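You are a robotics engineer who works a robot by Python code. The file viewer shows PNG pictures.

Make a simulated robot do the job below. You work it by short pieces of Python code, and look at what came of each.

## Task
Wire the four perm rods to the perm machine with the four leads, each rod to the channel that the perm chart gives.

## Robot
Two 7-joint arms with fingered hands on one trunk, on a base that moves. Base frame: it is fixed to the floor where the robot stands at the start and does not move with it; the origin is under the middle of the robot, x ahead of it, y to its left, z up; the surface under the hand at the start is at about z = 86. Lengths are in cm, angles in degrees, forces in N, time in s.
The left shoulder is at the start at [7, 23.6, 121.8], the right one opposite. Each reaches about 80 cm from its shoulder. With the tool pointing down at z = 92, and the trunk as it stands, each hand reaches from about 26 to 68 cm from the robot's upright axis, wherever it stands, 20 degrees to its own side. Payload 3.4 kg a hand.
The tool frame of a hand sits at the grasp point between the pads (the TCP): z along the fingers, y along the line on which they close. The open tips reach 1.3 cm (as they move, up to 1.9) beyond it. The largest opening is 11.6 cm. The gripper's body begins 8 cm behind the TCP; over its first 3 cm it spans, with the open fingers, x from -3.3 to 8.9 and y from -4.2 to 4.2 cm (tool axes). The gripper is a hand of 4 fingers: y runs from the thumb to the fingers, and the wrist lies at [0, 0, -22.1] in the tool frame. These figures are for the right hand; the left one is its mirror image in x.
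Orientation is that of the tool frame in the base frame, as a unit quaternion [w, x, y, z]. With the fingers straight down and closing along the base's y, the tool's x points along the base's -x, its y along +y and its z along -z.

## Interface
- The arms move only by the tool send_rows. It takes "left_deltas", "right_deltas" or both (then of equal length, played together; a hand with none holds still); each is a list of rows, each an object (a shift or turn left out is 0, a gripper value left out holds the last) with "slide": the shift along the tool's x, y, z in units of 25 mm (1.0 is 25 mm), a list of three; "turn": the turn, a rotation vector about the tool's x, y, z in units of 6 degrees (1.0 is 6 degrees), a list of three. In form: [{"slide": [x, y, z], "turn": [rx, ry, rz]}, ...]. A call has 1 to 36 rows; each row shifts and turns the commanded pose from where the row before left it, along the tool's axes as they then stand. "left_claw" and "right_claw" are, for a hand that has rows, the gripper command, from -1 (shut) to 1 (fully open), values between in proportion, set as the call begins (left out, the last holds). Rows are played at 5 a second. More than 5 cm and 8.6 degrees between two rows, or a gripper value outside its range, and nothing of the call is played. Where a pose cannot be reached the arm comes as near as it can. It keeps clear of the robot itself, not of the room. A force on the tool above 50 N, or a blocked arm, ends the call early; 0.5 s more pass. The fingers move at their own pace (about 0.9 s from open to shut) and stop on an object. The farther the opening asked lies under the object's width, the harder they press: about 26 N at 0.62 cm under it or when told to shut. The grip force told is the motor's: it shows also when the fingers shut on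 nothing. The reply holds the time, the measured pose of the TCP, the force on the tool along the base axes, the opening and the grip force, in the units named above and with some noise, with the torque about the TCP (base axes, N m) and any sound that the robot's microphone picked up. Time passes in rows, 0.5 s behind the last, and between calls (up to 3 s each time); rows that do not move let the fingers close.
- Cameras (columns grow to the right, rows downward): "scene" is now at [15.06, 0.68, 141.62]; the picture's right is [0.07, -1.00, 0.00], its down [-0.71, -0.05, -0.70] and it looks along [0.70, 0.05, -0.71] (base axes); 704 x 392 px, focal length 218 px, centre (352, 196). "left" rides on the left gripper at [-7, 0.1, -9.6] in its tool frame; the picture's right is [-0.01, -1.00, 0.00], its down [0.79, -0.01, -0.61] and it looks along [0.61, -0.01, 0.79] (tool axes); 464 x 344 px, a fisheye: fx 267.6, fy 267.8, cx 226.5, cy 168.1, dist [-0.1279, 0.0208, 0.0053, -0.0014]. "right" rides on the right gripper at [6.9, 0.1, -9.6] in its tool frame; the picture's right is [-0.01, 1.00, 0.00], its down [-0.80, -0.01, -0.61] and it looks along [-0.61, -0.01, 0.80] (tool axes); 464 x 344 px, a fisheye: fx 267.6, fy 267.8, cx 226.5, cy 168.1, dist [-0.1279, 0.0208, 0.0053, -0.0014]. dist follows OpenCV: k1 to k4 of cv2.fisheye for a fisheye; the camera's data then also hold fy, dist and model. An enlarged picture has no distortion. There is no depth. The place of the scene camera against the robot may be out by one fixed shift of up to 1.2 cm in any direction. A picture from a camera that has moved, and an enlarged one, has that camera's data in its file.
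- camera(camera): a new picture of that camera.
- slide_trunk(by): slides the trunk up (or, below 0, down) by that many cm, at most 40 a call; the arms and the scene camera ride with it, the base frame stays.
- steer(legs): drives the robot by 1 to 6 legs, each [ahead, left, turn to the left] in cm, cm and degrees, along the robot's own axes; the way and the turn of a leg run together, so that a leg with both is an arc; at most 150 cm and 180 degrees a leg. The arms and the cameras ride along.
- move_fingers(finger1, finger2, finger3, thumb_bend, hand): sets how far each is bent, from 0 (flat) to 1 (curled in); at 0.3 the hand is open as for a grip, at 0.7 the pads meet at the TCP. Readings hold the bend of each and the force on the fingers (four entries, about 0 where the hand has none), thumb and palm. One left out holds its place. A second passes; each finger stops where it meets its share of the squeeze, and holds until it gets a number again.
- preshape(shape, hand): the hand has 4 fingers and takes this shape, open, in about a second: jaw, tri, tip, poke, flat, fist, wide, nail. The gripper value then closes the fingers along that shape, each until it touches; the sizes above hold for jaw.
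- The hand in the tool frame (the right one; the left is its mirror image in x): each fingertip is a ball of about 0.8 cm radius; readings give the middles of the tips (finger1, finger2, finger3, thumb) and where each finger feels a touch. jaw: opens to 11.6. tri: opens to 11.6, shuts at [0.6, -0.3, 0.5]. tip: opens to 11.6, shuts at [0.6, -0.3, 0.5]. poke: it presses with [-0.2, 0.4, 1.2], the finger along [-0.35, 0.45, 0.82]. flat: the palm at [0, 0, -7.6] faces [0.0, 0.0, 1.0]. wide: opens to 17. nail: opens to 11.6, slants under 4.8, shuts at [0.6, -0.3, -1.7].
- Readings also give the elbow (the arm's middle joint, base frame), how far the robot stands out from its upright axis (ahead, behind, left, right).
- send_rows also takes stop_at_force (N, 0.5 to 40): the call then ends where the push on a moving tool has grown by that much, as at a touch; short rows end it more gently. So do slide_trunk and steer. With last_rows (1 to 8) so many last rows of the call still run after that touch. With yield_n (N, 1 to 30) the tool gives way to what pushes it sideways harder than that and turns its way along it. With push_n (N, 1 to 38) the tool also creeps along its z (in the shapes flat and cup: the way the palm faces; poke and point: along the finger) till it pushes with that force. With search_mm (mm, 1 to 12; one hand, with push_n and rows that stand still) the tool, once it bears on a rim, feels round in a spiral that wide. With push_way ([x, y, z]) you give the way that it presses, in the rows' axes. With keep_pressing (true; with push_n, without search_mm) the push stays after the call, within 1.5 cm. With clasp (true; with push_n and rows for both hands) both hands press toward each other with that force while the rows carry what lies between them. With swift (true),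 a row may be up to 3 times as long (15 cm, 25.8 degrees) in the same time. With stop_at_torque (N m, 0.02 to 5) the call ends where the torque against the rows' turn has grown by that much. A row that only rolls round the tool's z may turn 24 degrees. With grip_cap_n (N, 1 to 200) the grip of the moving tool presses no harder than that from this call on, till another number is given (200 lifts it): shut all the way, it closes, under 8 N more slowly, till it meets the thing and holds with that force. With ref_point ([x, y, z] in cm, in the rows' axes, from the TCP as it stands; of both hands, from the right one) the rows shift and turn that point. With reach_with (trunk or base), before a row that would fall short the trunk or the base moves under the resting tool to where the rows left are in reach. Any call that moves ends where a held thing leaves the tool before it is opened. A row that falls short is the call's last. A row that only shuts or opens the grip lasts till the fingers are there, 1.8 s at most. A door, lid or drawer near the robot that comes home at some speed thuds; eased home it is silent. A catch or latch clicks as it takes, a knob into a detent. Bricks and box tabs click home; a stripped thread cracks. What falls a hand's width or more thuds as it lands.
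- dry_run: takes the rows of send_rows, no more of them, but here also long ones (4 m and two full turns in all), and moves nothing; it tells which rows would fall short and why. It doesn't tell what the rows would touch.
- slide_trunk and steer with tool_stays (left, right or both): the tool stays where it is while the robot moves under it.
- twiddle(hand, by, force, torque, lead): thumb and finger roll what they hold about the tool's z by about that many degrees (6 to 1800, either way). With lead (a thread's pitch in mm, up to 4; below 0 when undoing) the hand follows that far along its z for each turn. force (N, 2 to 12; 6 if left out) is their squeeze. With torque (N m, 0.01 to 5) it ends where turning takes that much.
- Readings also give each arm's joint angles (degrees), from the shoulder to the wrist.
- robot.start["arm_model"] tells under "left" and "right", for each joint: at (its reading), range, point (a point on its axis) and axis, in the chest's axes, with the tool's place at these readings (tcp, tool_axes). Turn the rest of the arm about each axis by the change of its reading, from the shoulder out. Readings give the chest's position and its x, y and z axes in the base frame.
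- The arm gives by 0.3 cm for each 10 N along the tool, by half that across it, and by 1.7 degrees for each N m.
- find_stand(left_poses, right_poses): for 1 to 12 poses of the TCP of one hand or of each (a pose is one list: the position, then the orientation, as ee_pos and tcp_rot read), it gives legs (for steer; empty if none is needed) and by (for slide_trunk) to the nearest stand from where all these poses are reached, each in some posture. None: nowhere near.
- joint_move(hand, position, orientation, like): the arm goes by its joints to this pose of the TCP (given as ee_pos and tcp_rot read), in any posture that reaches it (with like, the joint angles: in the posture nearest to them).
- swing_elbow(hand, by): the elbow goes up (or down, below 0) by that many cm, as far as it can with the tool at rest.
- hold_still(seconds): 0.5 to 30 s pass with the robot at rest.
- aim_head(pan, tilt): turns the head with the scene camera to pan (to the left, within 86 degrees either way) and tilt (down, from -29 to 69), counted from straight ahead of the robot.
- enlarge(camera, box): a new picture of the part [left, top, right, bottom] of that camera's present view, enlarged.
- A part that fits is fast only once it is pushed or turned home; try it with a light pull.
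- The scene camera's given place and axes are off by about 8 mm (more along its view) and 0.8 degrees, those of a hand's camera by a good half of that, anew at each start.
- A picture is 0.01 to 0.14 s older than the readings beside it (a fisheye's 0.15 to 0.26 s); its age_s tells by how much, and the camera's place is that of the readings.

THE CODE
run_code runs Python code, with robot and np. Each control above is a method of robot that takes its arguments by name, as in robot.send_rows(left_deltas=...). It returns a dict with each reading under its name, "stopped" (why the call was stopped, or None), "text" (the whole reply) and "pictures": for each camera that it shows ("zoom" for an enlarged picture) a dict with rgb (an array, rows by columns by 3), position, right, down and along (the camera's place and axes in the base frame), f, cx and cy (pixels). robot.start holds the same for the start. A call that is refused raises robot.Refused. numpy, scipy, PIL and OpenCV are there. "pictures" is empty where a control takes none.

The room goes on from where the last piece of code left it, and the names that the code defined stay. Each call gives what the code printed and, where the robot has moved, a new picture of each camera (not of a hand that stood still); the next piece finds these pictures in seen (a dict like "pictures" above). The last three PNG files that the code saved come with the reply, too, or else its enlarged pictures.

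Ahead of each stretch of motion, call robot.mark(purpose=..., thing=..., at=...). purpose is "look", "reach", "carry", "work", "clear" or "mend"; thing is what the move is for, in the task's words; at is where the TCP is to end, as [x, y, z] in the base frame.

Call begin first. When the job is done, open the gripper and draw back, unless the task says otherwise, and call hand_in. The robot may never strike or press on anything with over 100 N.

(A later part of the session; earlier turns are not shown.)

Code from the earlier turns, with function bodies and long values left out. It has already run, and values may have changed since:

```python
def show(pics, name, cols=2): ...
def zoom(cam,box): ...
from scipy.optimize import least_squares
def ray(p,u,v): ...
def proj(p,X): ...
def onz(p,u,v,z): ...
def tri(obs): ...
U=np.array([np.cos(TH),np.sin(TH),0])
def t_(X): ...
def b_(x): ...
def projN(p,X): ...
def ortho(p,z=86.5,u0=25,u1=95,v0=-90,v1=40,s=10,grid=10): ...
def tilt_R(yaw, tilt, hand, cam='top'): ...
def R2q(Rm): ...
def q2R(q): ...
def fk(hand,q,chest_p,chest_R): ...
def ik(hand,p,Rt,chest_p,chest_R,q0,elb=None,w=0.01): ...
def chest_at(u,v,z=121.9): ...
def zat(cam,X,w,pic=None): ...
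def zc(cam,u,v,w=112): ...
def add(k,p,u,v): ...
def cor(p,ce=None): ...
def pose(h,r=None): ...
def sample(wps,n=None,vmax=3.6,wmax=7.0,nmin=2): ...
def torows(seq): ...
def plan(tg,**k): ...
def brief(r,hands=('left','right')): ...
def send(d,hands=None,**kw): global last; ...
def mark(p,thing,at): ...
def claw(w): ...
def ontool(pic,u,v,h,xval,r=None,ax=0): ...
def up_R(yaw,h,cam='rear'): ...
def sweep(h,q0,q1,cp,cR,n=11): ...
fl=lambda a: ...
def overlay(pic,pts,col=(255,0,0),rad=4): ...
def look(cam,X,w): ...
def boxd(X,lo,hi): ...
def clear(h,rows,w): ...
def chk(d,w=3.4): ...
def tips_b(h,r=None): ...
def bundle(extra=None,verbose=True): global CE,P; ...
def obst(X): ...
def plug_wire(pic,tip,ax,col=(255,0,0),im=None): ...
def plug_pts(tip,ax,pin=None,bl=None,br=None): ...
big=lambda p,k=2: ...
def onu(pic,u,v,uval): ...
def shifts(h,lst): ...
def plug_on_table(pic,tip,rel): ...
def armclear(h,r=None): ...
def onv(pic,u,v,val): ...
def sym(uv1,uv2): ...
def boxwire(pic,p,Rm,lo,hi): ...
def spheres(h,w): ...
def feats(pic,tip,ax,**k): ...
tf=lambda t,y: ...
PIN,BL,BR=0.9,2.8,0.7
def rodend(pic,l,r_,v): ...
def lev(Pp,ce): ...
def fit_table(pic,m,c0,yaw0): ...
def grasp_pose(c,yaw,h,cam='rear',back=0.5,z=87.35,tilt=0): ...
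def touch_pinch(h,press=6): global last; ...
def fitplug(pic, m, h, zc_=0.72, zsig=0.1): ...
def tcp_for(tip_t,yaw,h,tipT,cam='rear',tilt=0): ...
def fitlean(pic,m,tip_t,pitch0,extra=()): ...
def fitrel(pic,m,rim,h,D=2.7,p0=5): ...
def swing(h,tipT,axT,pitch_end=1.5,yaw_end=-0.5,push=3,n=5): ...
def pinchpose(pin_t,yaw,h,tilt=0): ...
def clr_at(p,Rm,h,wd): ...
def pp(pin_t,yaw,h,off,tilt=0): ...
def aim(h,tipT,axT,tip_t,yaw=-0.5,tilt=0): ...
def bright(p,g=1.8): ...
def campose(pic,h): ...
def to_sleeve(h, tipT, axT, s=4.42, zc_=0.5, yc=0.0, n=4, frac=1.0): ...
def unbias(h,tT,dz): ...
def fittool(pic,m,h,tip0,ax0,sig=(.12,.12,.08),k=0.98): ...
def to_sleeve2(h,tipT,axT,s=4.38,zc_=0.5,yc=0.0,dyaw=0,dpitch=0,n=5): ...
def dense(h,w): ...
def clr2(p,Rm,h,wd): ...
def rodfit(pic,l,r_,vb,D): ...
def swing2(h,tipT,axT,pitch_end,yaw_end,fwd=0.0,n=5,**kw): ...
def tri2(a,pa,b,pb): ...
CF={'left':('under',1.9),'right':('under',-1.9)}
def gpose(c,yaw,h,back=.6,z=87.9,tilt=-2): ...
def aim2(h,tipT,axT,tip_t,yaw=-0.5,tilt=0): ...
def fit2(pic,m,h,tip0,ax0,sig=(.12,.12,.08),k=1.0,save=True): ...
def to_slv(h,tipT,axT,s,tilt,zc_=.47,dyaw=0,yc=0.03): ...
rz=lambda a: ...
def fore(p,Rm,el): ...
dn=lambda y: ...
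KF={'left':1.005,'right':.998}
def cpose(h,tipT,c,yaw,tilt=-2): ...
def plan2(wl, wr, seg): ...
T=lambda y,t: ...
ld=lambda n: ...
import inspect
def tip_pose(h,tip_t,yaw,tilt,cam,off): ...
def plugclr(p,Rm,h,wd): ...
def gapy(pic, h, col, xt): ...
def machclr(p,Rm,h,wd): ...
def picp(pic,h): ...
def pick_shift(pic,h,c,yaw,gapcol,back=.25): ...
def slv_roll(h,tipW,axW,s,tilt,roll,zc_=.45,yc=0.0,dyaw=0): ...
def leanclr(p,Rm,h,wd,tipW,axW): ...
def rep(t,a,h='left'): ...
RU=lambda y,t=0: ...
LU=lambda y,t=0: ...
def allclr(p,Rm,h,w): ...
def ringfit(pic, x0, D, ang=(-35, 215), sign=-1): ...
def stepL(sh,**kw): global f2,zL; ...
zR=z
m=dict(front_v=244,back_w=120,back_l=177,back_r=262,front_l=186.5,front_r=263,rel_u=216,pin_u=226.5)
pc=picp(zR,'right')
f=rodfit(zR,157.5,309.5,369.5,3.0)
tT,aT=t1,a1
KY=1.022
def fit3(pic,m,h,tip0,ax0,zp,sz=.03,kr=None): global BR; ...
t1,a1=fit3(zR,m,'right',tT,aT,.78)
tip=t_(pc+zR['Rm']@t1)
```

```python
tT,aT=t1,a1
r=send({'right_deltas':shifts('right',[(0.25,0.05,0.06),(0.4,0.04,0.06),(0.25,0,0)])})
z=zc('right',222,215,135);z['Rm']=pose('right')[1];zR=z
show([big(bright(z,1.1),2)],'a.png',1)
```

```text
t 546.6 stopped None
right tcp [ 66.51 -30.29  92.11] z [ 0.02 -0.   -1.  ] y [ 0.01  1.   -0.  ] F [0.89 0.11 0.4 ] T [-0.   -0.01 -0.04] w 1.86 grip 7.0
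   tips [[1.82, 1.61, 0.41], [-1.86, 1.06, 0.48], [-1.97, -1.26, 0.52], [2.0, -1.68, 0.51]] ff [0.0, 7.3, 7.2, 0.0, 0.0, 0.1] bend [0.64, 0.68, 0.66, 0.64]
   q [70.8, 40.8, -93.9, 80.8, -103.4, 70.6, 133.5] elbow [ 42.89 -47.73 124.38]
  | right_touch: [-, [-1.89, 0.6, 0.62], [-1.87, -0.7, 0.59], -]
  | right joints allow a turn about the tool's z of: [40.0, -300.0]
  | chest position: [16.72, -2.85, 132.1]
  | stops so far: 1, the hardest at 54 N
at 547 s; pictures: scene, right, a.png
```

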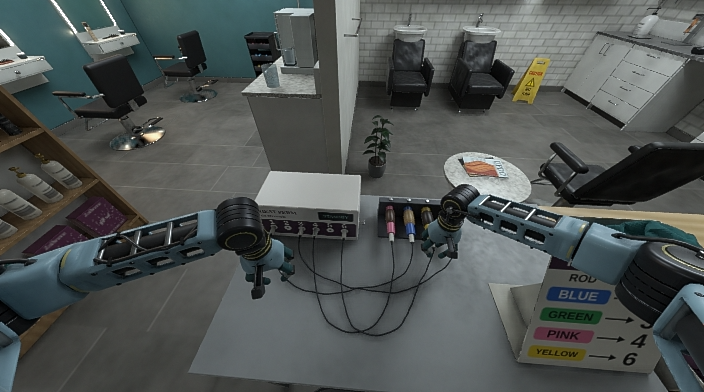

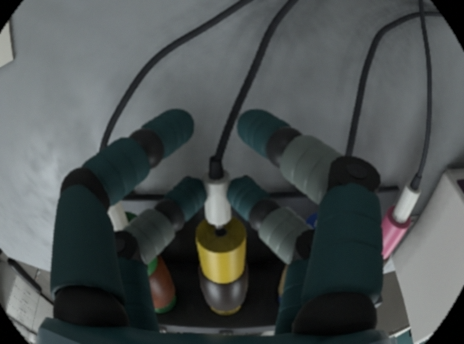

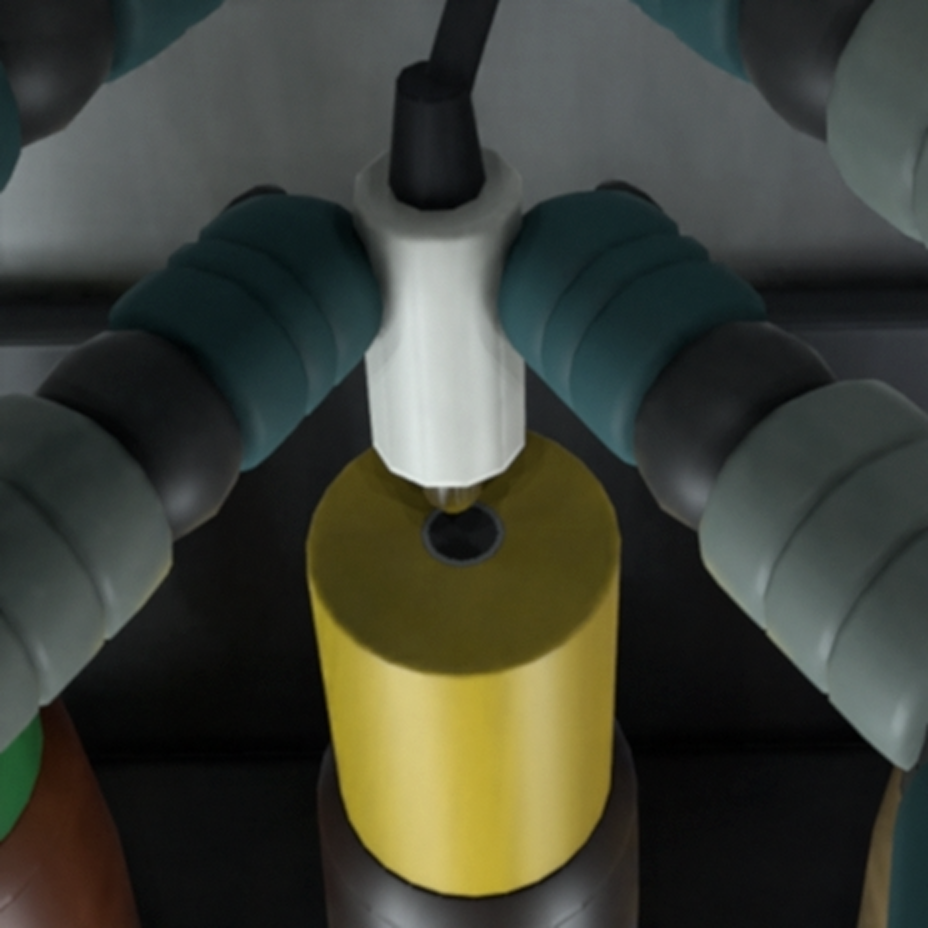

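```python
pc=picp(zR,'right');tip=t_(pc+zR['Rm']@tT);print(t_(pc),'tip',tip)
f=rodfit(zR,153.3,310.7,338,3.0);print(onu(zR,231.7,266.7,f[0]),'err',f-tip)
```

```text
[ 66.49 -30.25  92.06] tip [ 71.21 -30.33  91.45]
face [ 71.75 -30.23  91.52]
[ 71.75 -30.24  91.48] err [0.54 0.09 0.07]
at 547 s; pictures: none, as the robot has not moved
```

```python
mark('work','lead',pose('right')[0]+.6*U)
r=send({'right_deltas':shifts('right',[(0.1,0.08,0.02),(0.13,0.04,0),(0.1,0,0)])},stop_at_force=1.8)
z=zc('right',222,215,135);z['Rm']=pose('right')[1];zR=z
show([big(bright(z,1.2),2)],'a.png',1)
```

```text
t 547.5 stopped None
right tcp [ 66.84 -30.28  92.16] z [ 0.02 -0.   -1.  ] y [ 0.01  1.   -0.  ] F [ 0.32 -0.    0.7 ] T [ 0.01 -0.   -0.02] w 1.86 grip 6.9
   tips [[1.82, 1.61, 0.41], [-1.86, 1.06, 0.48], [-1.97, -1.26, 0.52], [2.0, -1.68, 0.51]] ff [0.0, 6.8, 7.2, 0.0, 0.1, 0.1] bend [0.64, 0.68, 0.67, 0.64]
   q [70.9, 40.2, -93.8, 79.9, -103.2, 70.7, 133.1] elbow [ 42.72 -47.12 124.56]
  | right_touch: [-, [-1.91, 0.55, 0.63], [-1.92, -0.77, 0.61], -]
  | right joints allow a turn about the tool's z of: [40.0, -300.0]
  | chest position: [16.71, -2.87, 132.1]
  | stops so far: 1, the hardest at 54 N
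at 548 s; pictures: scene, a.png
```

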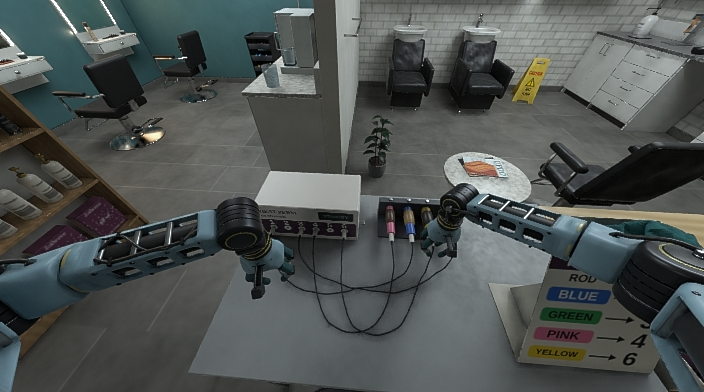

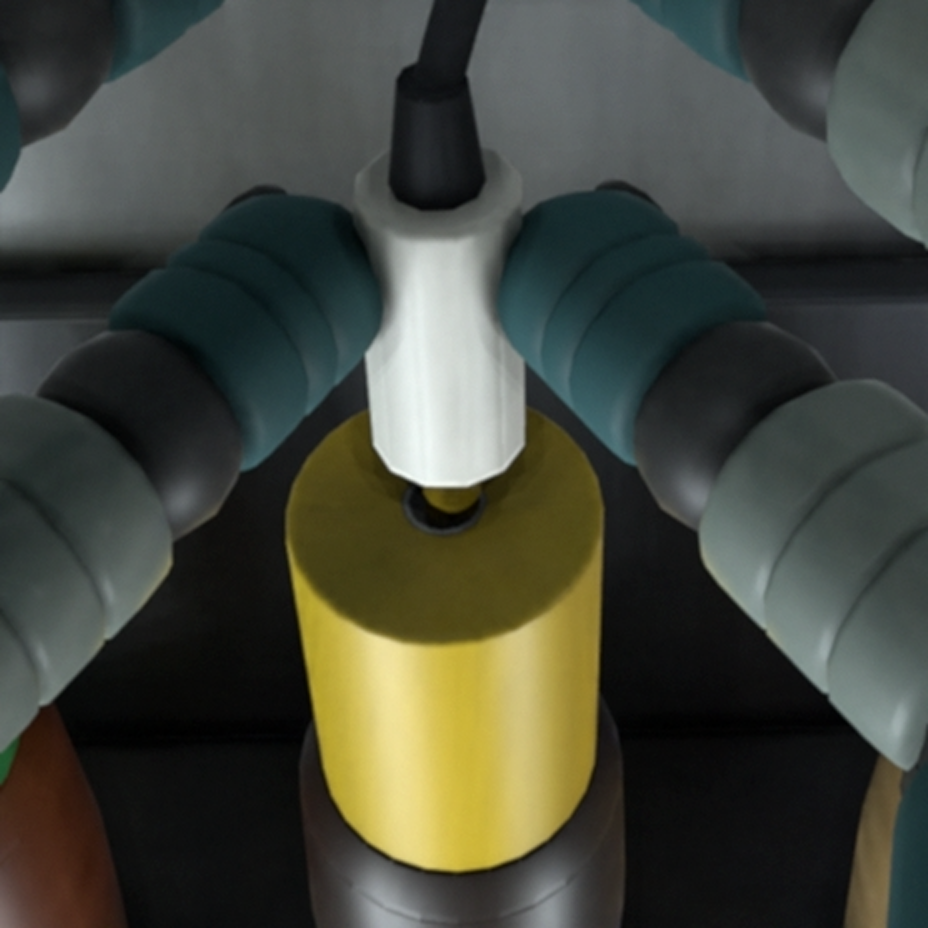

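```python
pc=picp(zR,'right');tip=t_(pc+zR['Rm']@tT)
f=rodfit(zR,142.7,302.3,322.5,3.0);print('err',f-tip)
r=send({'right_deltas':shifts('right',[(0.04,-0.07,0)]+[(0.04,0,0)]*7)},stop_at_force=1.6)
z=zc('right',222,215,135);z['Rm']=pose('right')[1];zR=z
show([big(bright(z,1.2),2)],'a.png',1)
```

```text
face [ 71.65 -30.39  91.52]
err [ 0.14 -0.07  0.02]
t 549.3 stopped stopped in row 6 (right hand): the force on the tool changed by as much as was asked; the commanded pose now lies on the row's line, as far along as the tool got
right tcp [ 66.92 -30.33  92.11] z [ 0.02 -0.   -1.  ] y [ 0.01  1.   -0.  ] F [-0.38  0.13 -0.9 ] T [ 0.01 -0.    0.02] w 1.86 grip 7.3
   tips [[1.82, 1.61, 0.41], [-1.86, 1.06, 0.48], [-1.97, -1.26, 0.52], [2.0, -1.68, 0.51]] ff [0.0, 7.1, 7.1, 0.1, 0.0, 0.1] bend [0.64, 0.68, 0.67, 0.64]
   q [70.9, 40.1, -93.7, 79.6, -103.2, 70.7, 132.8] elbow [ 42.72 -47.12 124.56]
  | right_touch: [-, [-1.95, 0.54, 0.57], [-1.84, -0.75, 0.59], -]
  | right joints allow a turn about the tool's z of: [40.0, -300.0]
  | chest position: [16.7, -2.86, 132.1]
  | stops so far: 1, the hardest at 54 N
  | stopped in row 6 (right hand): the force on the tool changed by as much as was asked; the commanded pose now lies on the row's line, as far along as the tool got
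at 549 s; pictures: scene, a.png
```

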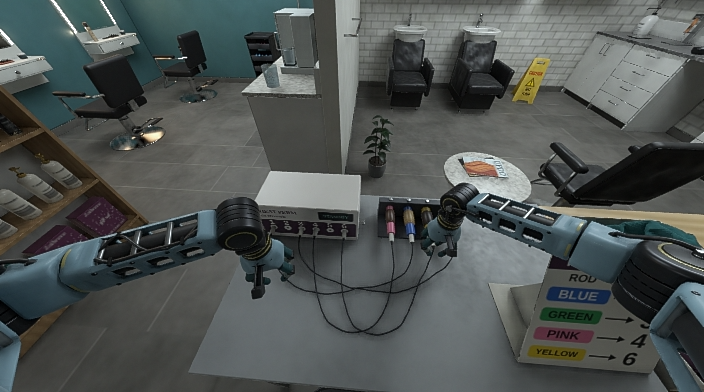

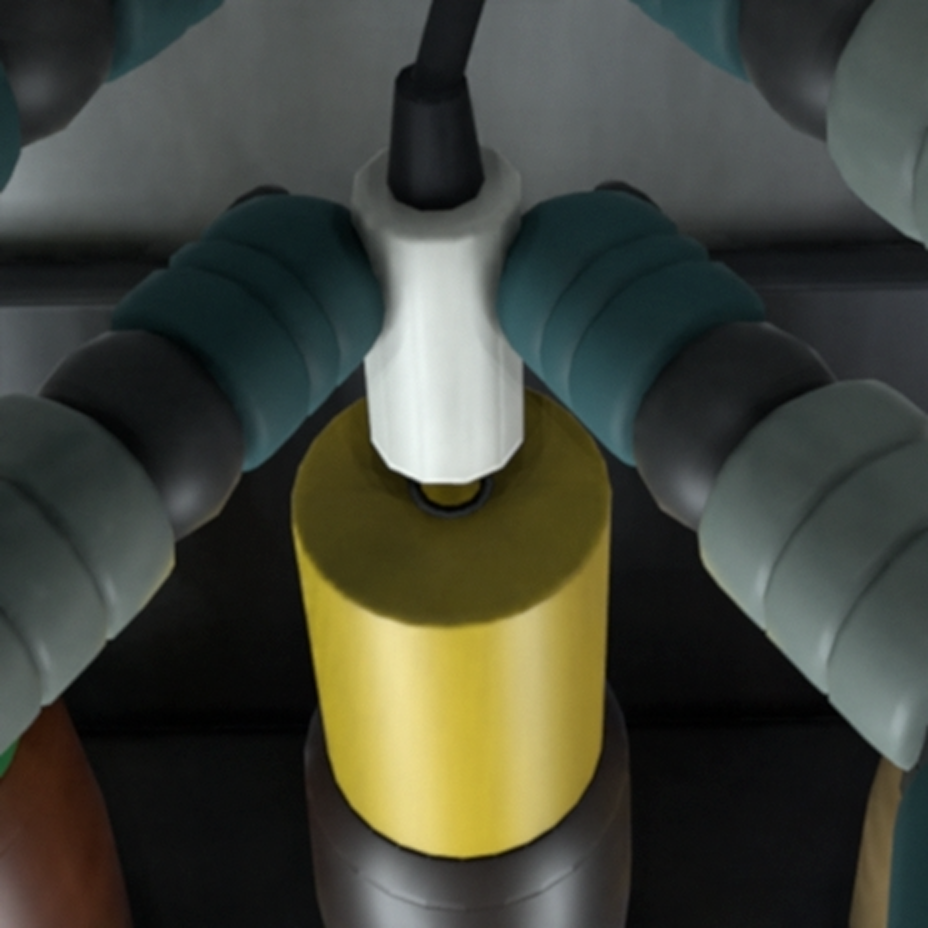

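```python
r=swing('right',tT,aT,pitch_end=14.5,yaw_end=-1.5,push=2,n=6);armclear('right')
z=zc('right',222,205,135);z['Rm']=pose('right')[1];zR=z
show([big(bright(z,1.2),2)],'a.png',1)
```

```text
swing [ -0.03 -11.83   0.91]
t 551.0 stopped None
right tcp [ 67.12 -30.3   91.08] z [ 0.23 -0.   -0.97] y [0.03 1.   0.01] F [-4.3   0.44 -0.5 ] T [-0.    0.02 -0.05] w 1.86 grip 7.2
   tips [[1.82, 1.61, 0.41], [-1.86, 1.06, 0.48], [-1.97, -1.26, 0.52], [2.0, -1.68, 0.51]] ff [0.0, 7.6, 7.7, 0.0, 0.1, 0.1] bend [0.64, 0.68, 0.67, 0.64]
   q [68.6, 45.7, -95.7, 90.6, -117.6, 61.1, 144.8] elbow [ 40.99 -49.59 124.03]
  | right_touch: [-, [-1.85, 0.59, 0.62], [-1.89, -0.79, 0.55], -]
  | right joints allow a turn about the tool's z of: [30.0, -320.0]
  | chest position: [16.63, -2.89, 131.99]
  | stops so far: 1, the hardest at 54 N
forearm axis to chart 9.8
at 551 s; pictures: scene, right, a.png
```

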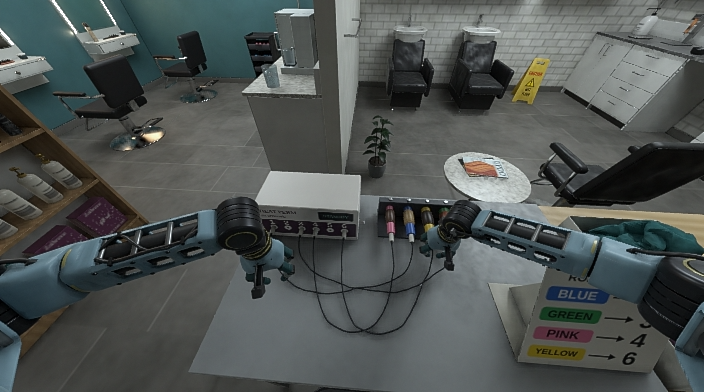

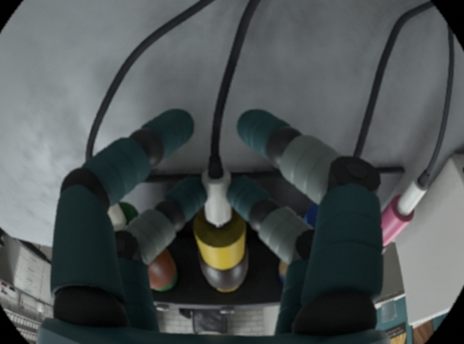

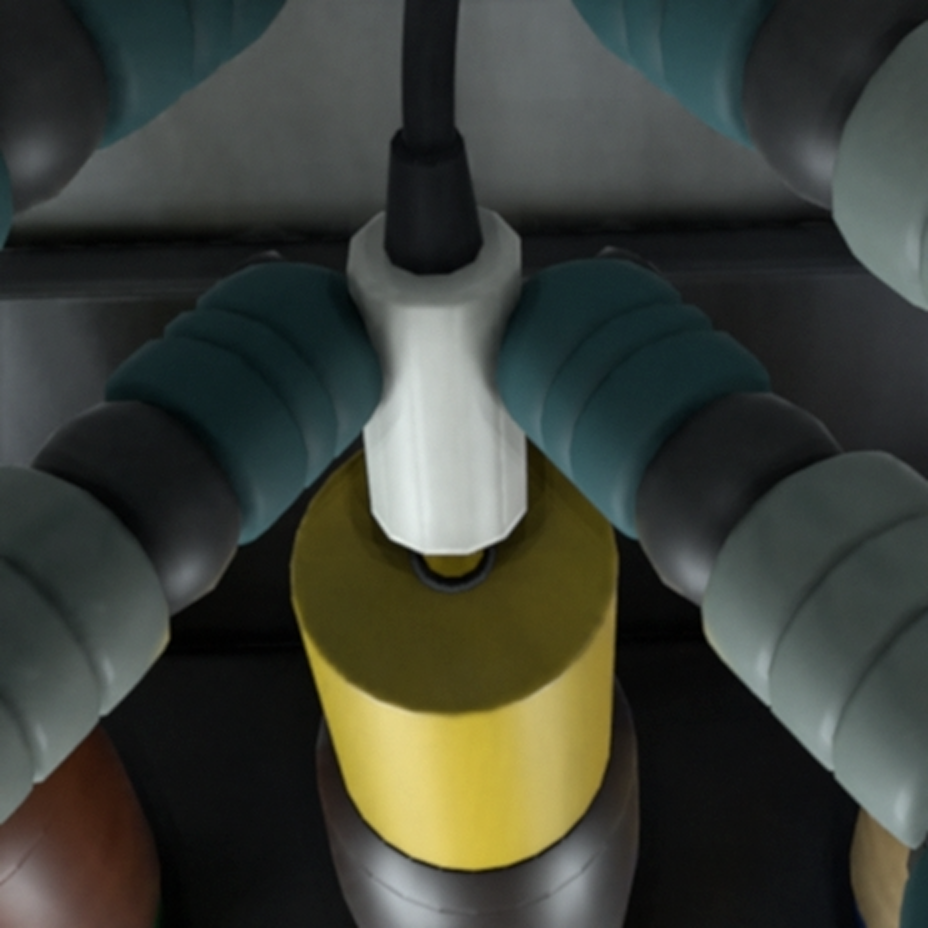

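```python
m=dict(front_v=278,back_w=153.5,back_l=174,back_r=261,front_l=185,front_r=263.5,rel_u=214,pin_u=226.5)
tT,aT=fit3(zR,m,'right',tT,aT,.77)
pc=picp(zR,'right');print('tip',t_(pc+zR['Rm']@tT));f=rodfit(zR,145.3,309.3,356.5,3.0)
r=robot.move_fingers(hand='right',finger2=.635,finger3=.635);last=r;brief(r,['right'])
z=zc('right',222,195,135);z['Rm']=pose('right')[1];zR=z
show([big(bright(z,1.2),2)],'a.png',1)
```

```text
tipT [-4.7  -0.01  0.74] pitch 13.9 yaw -1.2 r 0.691 [ 0.  -0.  -0.5  0.3  0.7 -0.2  0.1 -0.4  0.   0. ]
   axis at pinch [-1.9  -0.03  0.77] s 2.80
tip [ 71.62 -30.44  91.24]
face [ 71.45 -30.42  91.23]
t 551.9 stopped None
right tcp [ 67.1  -30.17  91.14] z [ 0.23 -0.   -0.97] y [0.03 1.   0.01] F [-0.7  -0.18 -0.3 ] T [ 0.    0.01 -0.02] w 1.86 grip 0.0
   tips [[1.82, 1.61, 0.41], [-1.89, 1.87, 0.36], [-1.88, -1.97, 0.52], [2.0, -1.68, 0.51]] ff [0.1, 0.0, 0.0, 0.1, 0.0, 0.1] bend [0.64, 0.63, 0.62, 0.64]
   q [68.7, 45.7, -95.7, 90.6, -117.6, 61.1, 144.8] elbow [ 40.99 -49.59 124.03]
  | left_mean force: [-0.26, 0.09, -0.04]
  | right_mean force: [-1.47, -0.54, -0.03]
  | chest position: [16.6, -2.8, 132.15]
  | stops so far: 1, the hardest at 54 N
at 552 s; pictures: scene, a.png
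```

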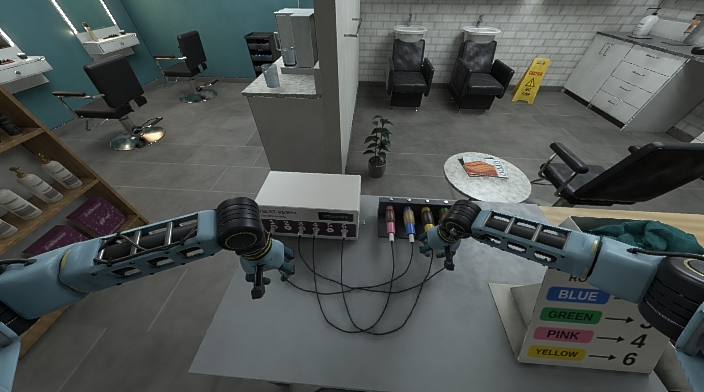

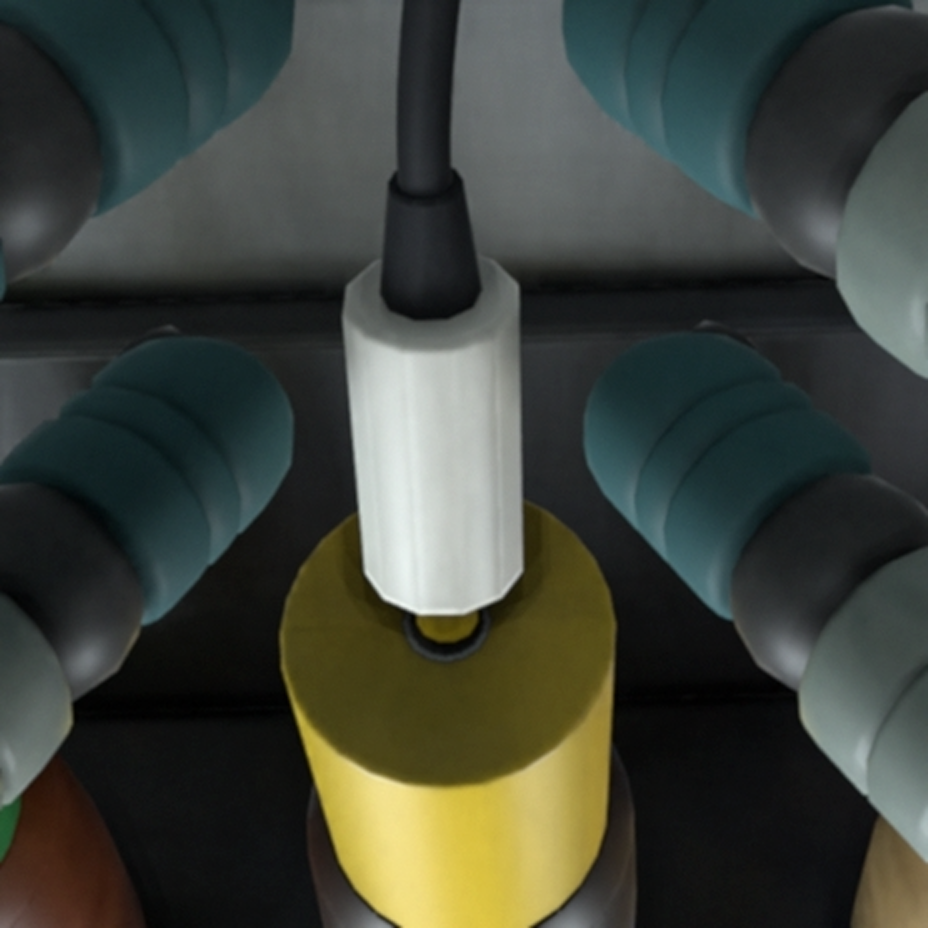

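```python
Rm=zR['Rm'];pc=picp(zR,'right')
f=rodfit(zR,140,308,393.5,3.0)
t0=Rm.T@(b_(f+[.13,-.02,0])-pc);print(t0)
m=dict(front_v=308.5,back_w=176.5,back_l=171.3,back_r=260.3,front_l=181.5,front_r=262,rel_u=212.5,pin_u=223.5)
t3,a3=fit2(zR,{k:m[k] for k in('front_v','back_w','rel_u','pin_u')},'right',t0,aT,sig=(.03,.1,.03),k=1.0,save=False);rep(t3,a3,'right')
t1,a1=fit2(zR,m,'right',tT+[.12,0,0],aT,sig=(.12,.1,.04),k=.992,save=False);rep(t1,a1,'right')
tT=(t1+t3)/2;aT=(a1+a3)/2;aT/=np.linalg.norm(aT)
p,Rm=pose('right');tipW=p+Rm@tT;axW=Rm@aT;pit=np.degrees(np.arcsin(axW[2]))
p2,R2=slv_roll('right',tipW,axW,4.45,13,0,zc_=.42,yc=0.02)
seq=sample([pose('right'),(p2,R2)],vmax=.6,wmax=3);d={'right_deltas':torows(seq)};print(len(seq),t_(p2),pit);chk(d,2.0)
print([min(plugclr(*s,'right',2.0).values()) for s in seq]);print([leanclr(*s,'right',2.0,tipW,axW) for s in seq])
```

```text
face [ 71.46 -30.29  91.46]
[-4.52 -0.05  0.68]
tipT [-4.52 -0.04  0.69] axT [-1.    0.   -0.04] pitch 15.6 yaw -1.5 sleeveT [-0.17 -0.05  0.86] res [ 0.4 -0.1 -0.  -0.   0.2  0.1  0.3]
   axis at pinch [-1.9  -0.04  0.8 ] s 2.62
tipT [-4.58 -0.05  0.74] axT [-1.    0.   -0.05] pitch 16.3 yaw -1.5 sleeveT [-0.24 -0.06  0.96] res [-0.1  0.  -0.2 -0.1  0.7 -0.4  0.2 -0.1  0.  -0.4 -0.2]
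   axis at pinch [-1.9  -0.05  0.88] s 2.69
6 [ 65.47 -30.19  90.25] 15.920605380819506
right 5 rows; clearance {'rods': (1.8, 'tip', 0), 'table': (2.5, 'tip', 4)}
every row is in reach
[1.51, 1.44, 1.26, 1.05, 1.0, 1.0]
[0.28, 0.28, 0.29, 0.31, 0.44, 0.52]
at 552 s; pictures: scene
```

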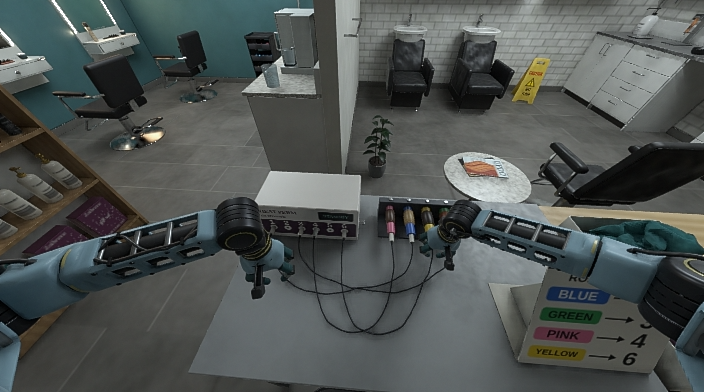

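```python
mark('reach','lead',p2)
r=send(d,right_claw=claw(2.12))
p,Rm=pose('right');tT=Rm.T@(tipW-p);aT=Rm.T@axW;print(tT,aT)
z=zc('right',222,215,135);z['Rm']=Rm;zR=z
show([big(bright(z,1.2),2)],'a.png',1)
```

```text
t 553.3 stopped None
right tcp [ 65.58 -30.31  90.22] z [ 0.22 -0.01 -0.97] y [ 0.03  1.   -0.01] F [-0.28  0.1   0.3 ] T [-0.01  0.03 -0.01] w 2.11 grip 0.1
   tips [[1.91, 1.87, 0.3], [-1.92, 1.92, 0.51], [-1.92, -1.81, 0.47], [1.82, -1.89, 0.46]] ff [0.0, 0.0, 0.1, 0.0, 0.1, 0.1] bend [0.63, 0.63, 0.63, 0.63]
   q [67.5, 47.0, -96.4, 93.4, -119.7, 61.3, 147.1] elbow [ 40.42 -49.84 124.05]
  | right joints allow a turn about the tool's z of: [30.0, -330.0]
  | chest position: [16.61, -2.8, 132.15]
  | stops so far: 1, the hardest at 54 N
[-6.24  0.15  0.12] [-1.    0.   -0.05]
at 553 s; pictures: scene, right, a.png
```

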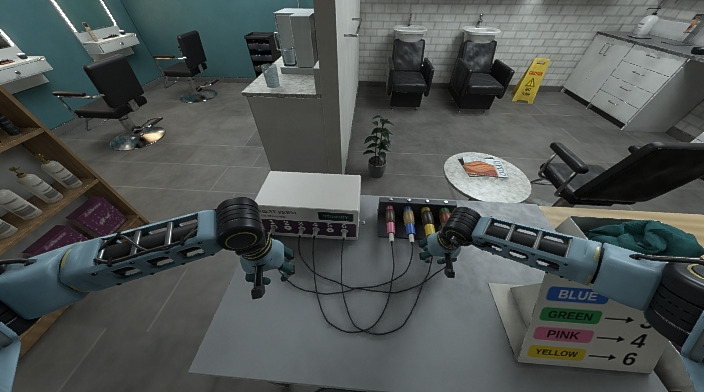

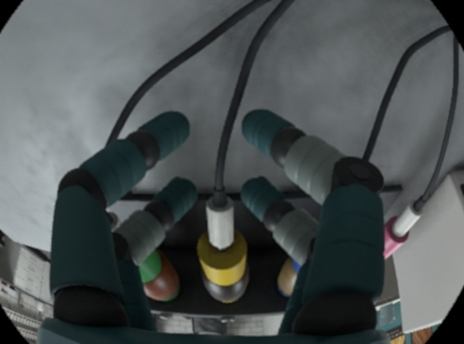

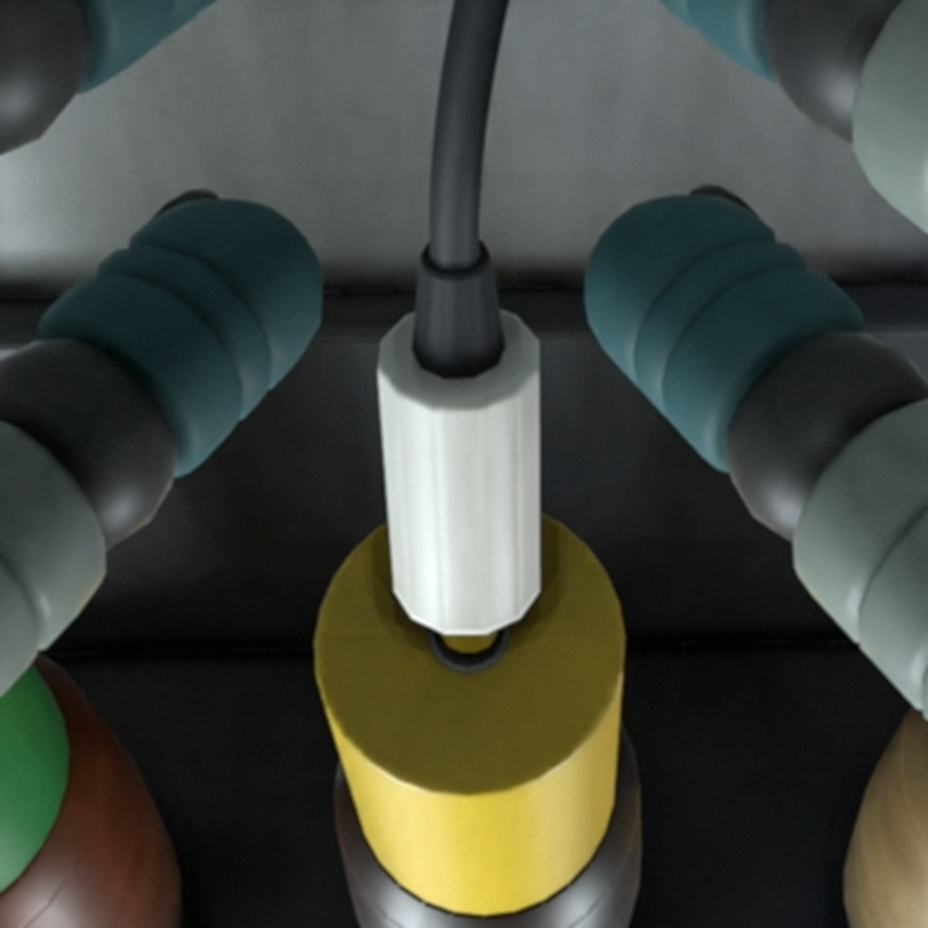

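```python
Rm=zR['Rm'];pc=picp(zR,'right')
f=rodfit(zR,157,313,397.5,3.0)
t0=Rm.T@(b_(f+[.13,-.02,0])-pc);print(t0)
m=dict(front_v=318.5,back_w=205.5,back_l=188.7,back_r=270.3,front_l=196.5,front_r=270.5,rel_u=227.5,pin_u=234.5)
t3,a3=fit2(zR,{k:m[k] for k in('front_v','back_w','rel_u','pin_u')},'right',t0,aT,sig=(.03,.1,.03),k=1.0,save=False);rep(t3,a3,'right')
t1,a1=fit2(zR,m,'right',tT,aT,sig=(.15,.15,.15),k=.99,save=False);rep(t1,a1,'right')
t2,a2=fit2(zR,m,'right',tT,aT,sig=(1,1,1),k=.99,save=False);rep(t2,a2,'right')
print('gap',gapy(zR,'right',227,-1.9))
```

```text
face [ 71.27 -30.22  91.36]
[-6.24  0.12  0.17]
tipT [-6.23  0.13  0.18] axT [-1.    0.   -0.06] pitch 16.0 yaw -1.5 sleeveT [-1.89  0.13  0.42] res [ 0.3 -0.1 -0.  -0.   0.2  0.1  0.3]
   axis at pinch [-1.9   0.13  0.42] s 4.34
tipT [-6.25  0.13  0.17] axT [-1.    0.   -0.07] pitch 16.6 yaw -1.5 sleeveT [-1.91  0.12  0.46] res [ 0.1 -0.1 -0.3  0.3  0.1 -0.   0.  -0.  -0.1 -0.1  0.4]
   axis at pinch [-1.9   0.12  0.46] s 4.36
tipT [-6.29  0.13  0.2 ] axT [-1.    0.   -0.07] pitch 16.8 yaw -1.5 sleeveT [-1.95  0.12  0.5 ] res [ 0.  -0.  -0.2  0.1  0.2 -0.2  0.  -0.1 -0.1 -0.   0.1]
   axis at pinch [-1.9   0.12  0.5 ] s 4.40
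gap 0.10363373639638336
at 553 s; pictures: none, as the robot has not moved
```

```python
tT,aT=t1,a1
r=robot.move_fingers(hand='right',finger2=.75,finger3=.75);last=r;brief(r,['right'])
z=zc('right',222,215,135);z['Rm']=pose('right')[1];zR=z
show([big(bright(z,1.2),2)],'a.png',1)
```

```text
t 554.1 stopped None
right tcp [ 65.57 -30.31  90.23] z [ 0.22 -0.01 -0.97] y [ 0.03  1.   -0.01] F [ 0.28 -0.1  -0.1 ] T [ 0.01 -0.   -0.02] w 2.23 grip 5.8
   tips [[1.91, 1.87, 0.3], [-1.99, 0.9, 0.2], [-1.97, -0.73, 0.32], [1.82, -1.89, 0.46]] ff [0.0, 5.5, 5.0, 0.1, 0.1, 0.1] bend [0.63, 0.7, 0.7, 0.63]
   q [67.5, 47.0, -96.4, 93.4, -119.6, 61.3, 147.1] elbow [ 40.42 -49.84 124.05]
  | left_mean force: [0.1, -0.21, -0.03]
  | right_mean force: [-0.18, 0.09, -0.06]
  | right_touch: [-, [-1.9, 0.31, 0.37], [-1.9, -0.28, 0.35], -]
  | chest position: [16.6, -2.8, 132.15]
  | stops so far: 1, the hardest at 54 N
at 554 s; pictures: scene, a.png
```

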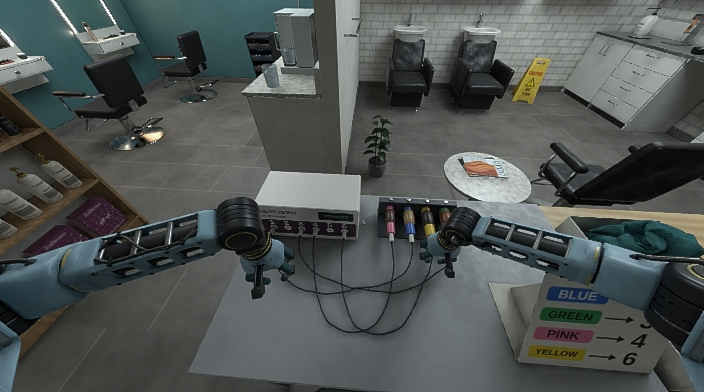

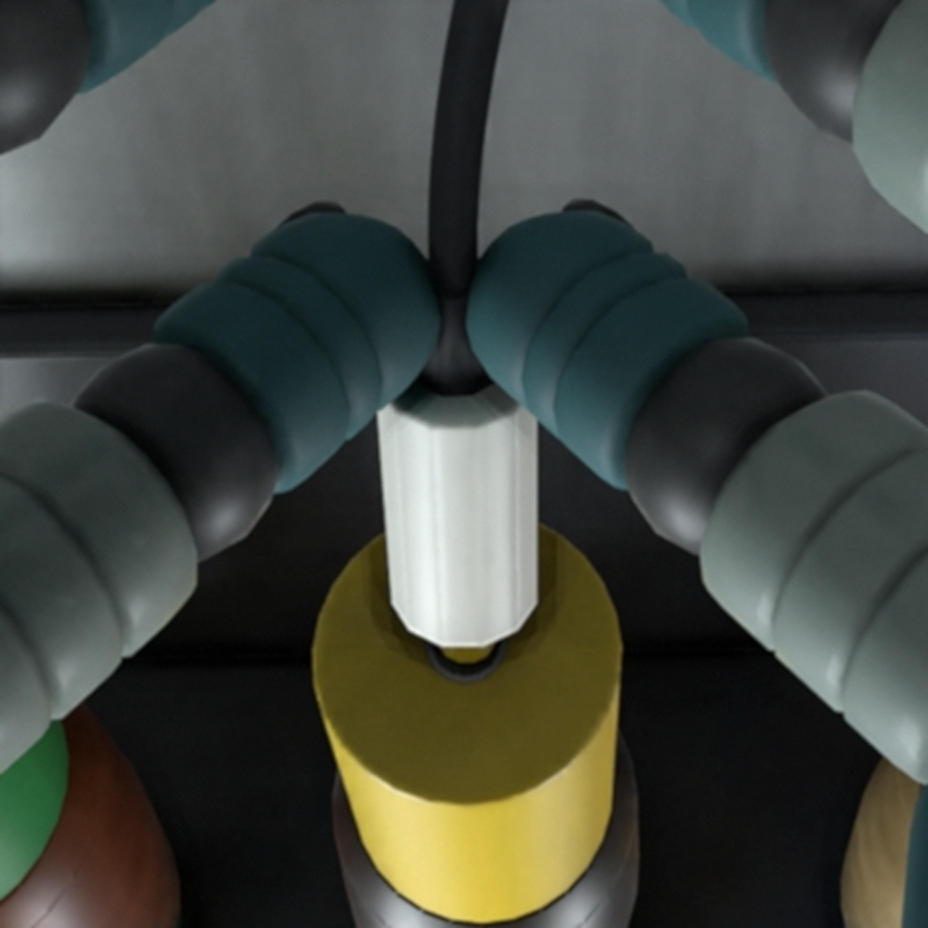

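```python
m=dict(front_v=324.5,back_w=214.5,back_l=188.5,back_r=269,front_l=195.5,front_r=269,pin_u=233)
tT,aT=fit2(zR,m,'right',tT+[-.1,0,-.03],aT,sig=(.1,.1,.06),k=.99,save=False);rep(tT,aT,'right')
mark('work','lead',b_((66.3,-30.4,91.7)))
r=swing('right',tT,aT,pitch_end=1.0,yaw_end=-0.5,push=3,n=6)
z=zc('right',222,215,135);z['Rm']=pose('right')[1];zR=z
show([big(bright(z,1.2),2)],'a.png',1)
```

```text
tipT [-6.38  0.1   0.16] axT [-1.   -0.   -0.05] pitch 15.9 yaw -1.7 sleeveT [-2.04  0.11  0.39] res [ 0.2 -0.1 -0.8  0.8 -0.   0.   0.  -0.3 -0.3  0.3]
   axis at pinch [-1.9   0.11  0.4 ] s 4.49
swing [ 0.02 14.84 -1.32]
t 555.9 stopped None
right tcp [ 65.43 -30.38  91.93] z [-0.03 -0.01 -1.  ] y [ 0.    1.   -0.01] F [-1.42  0.18 -0.5 ] T [-0.01  0.01 -0.02] w 2.23 grip 5.3
   tips [[1.91, 1.87, 0.3], [-1.99, 0.9, 0.2], [-1.97, -0.73, 0.32], [1.82, -1.89, 0.46]] ff [0.0, 5.3, 4.9, 0.0, 0.1, 0.0] bend [0.63, 0.7, 0.7, 0.63]
   q [70.3, 40.3, -93.2, 79.9, -101.5, 73.4, 131.6] elbow [ 42.8  -47.67 124.33]
  | right_touch: [-, [-1.92, 0.3, 0.44], [-1.9, -0.21, 0.39], -]
  | right joints allow a turn about the tool's z of: [40.0, -300.0]
  | chest position: [16.56, -2.8, 132.15]
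  | stops so far: 1, the hardest at 54 N
at 556 s; pictures: scene, right, a.png
```

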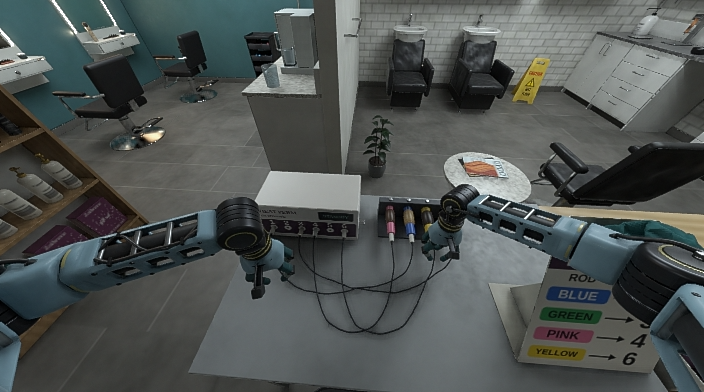

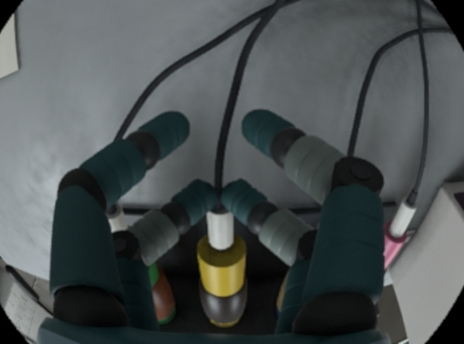

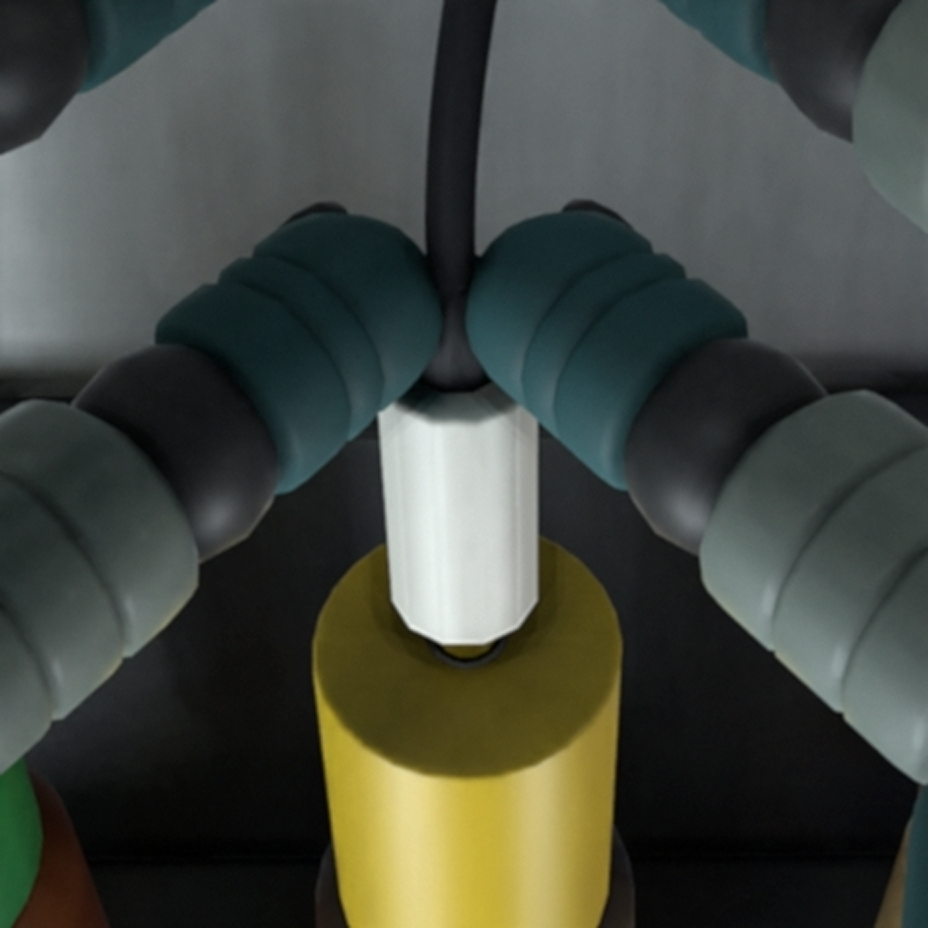

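```python
r=send({'right_deltas':shifts('right',[(0.15,-0.001,-0.004)]*14)},stop_at_force=17)
z=zc('right',222,215,135);z['Rm']=pose('right')[1];zR=z
show([big(bright(z,1.2),2)],'a.png',1)
```

```text
t 559.1 stopped stopped in row 13 (right hand): the force on the tool changed by as much as was asked; the commanded pose now lies on the row's line, as far along as the tool got
right tcp [ 66.43 -30.43  91.87] z [-0.04 -0.01 -1.  ] y [-0.    1.   -0.01] F [-8.27  0.87  2.  ] T [0.   0.01 0.03] w 2.23 grip 9.5
   tips [[1.91, 1.87, 0.3], [-1.99, 0.9, 0.2], [-1.82, -0.84, 0.19], [1.82, -1.89, 0.46]] ff [0.0, 9.3, 9.2, 0.0, 0.1, 0.0] bend [0.63, 0.7, 0.71, 0.63]
   q [70.2, 37.8, -92.7, 75.1, -100.6, 74.1, 129.0] elbow [ 43.45 -46.31 123.97]
  | right_touch: [-, [-2.14, 0.53, 0.36], [-2.05, -0.45, 0.32], -]
  | right joints allow a turn about the tool's z of: [40.0, -300.0]
  | chest position: [16.4, -2.82, 132.01]
  | heard: snap
  | stops so far: 1, the hardest at 54 N
  | stopped in row 13 (right hand): the force on the tool changed by as much as was asked; the commanded pose now lies on the row's line, as far along as the tool got
at 559 s; pictures: scene, right, a.png
```

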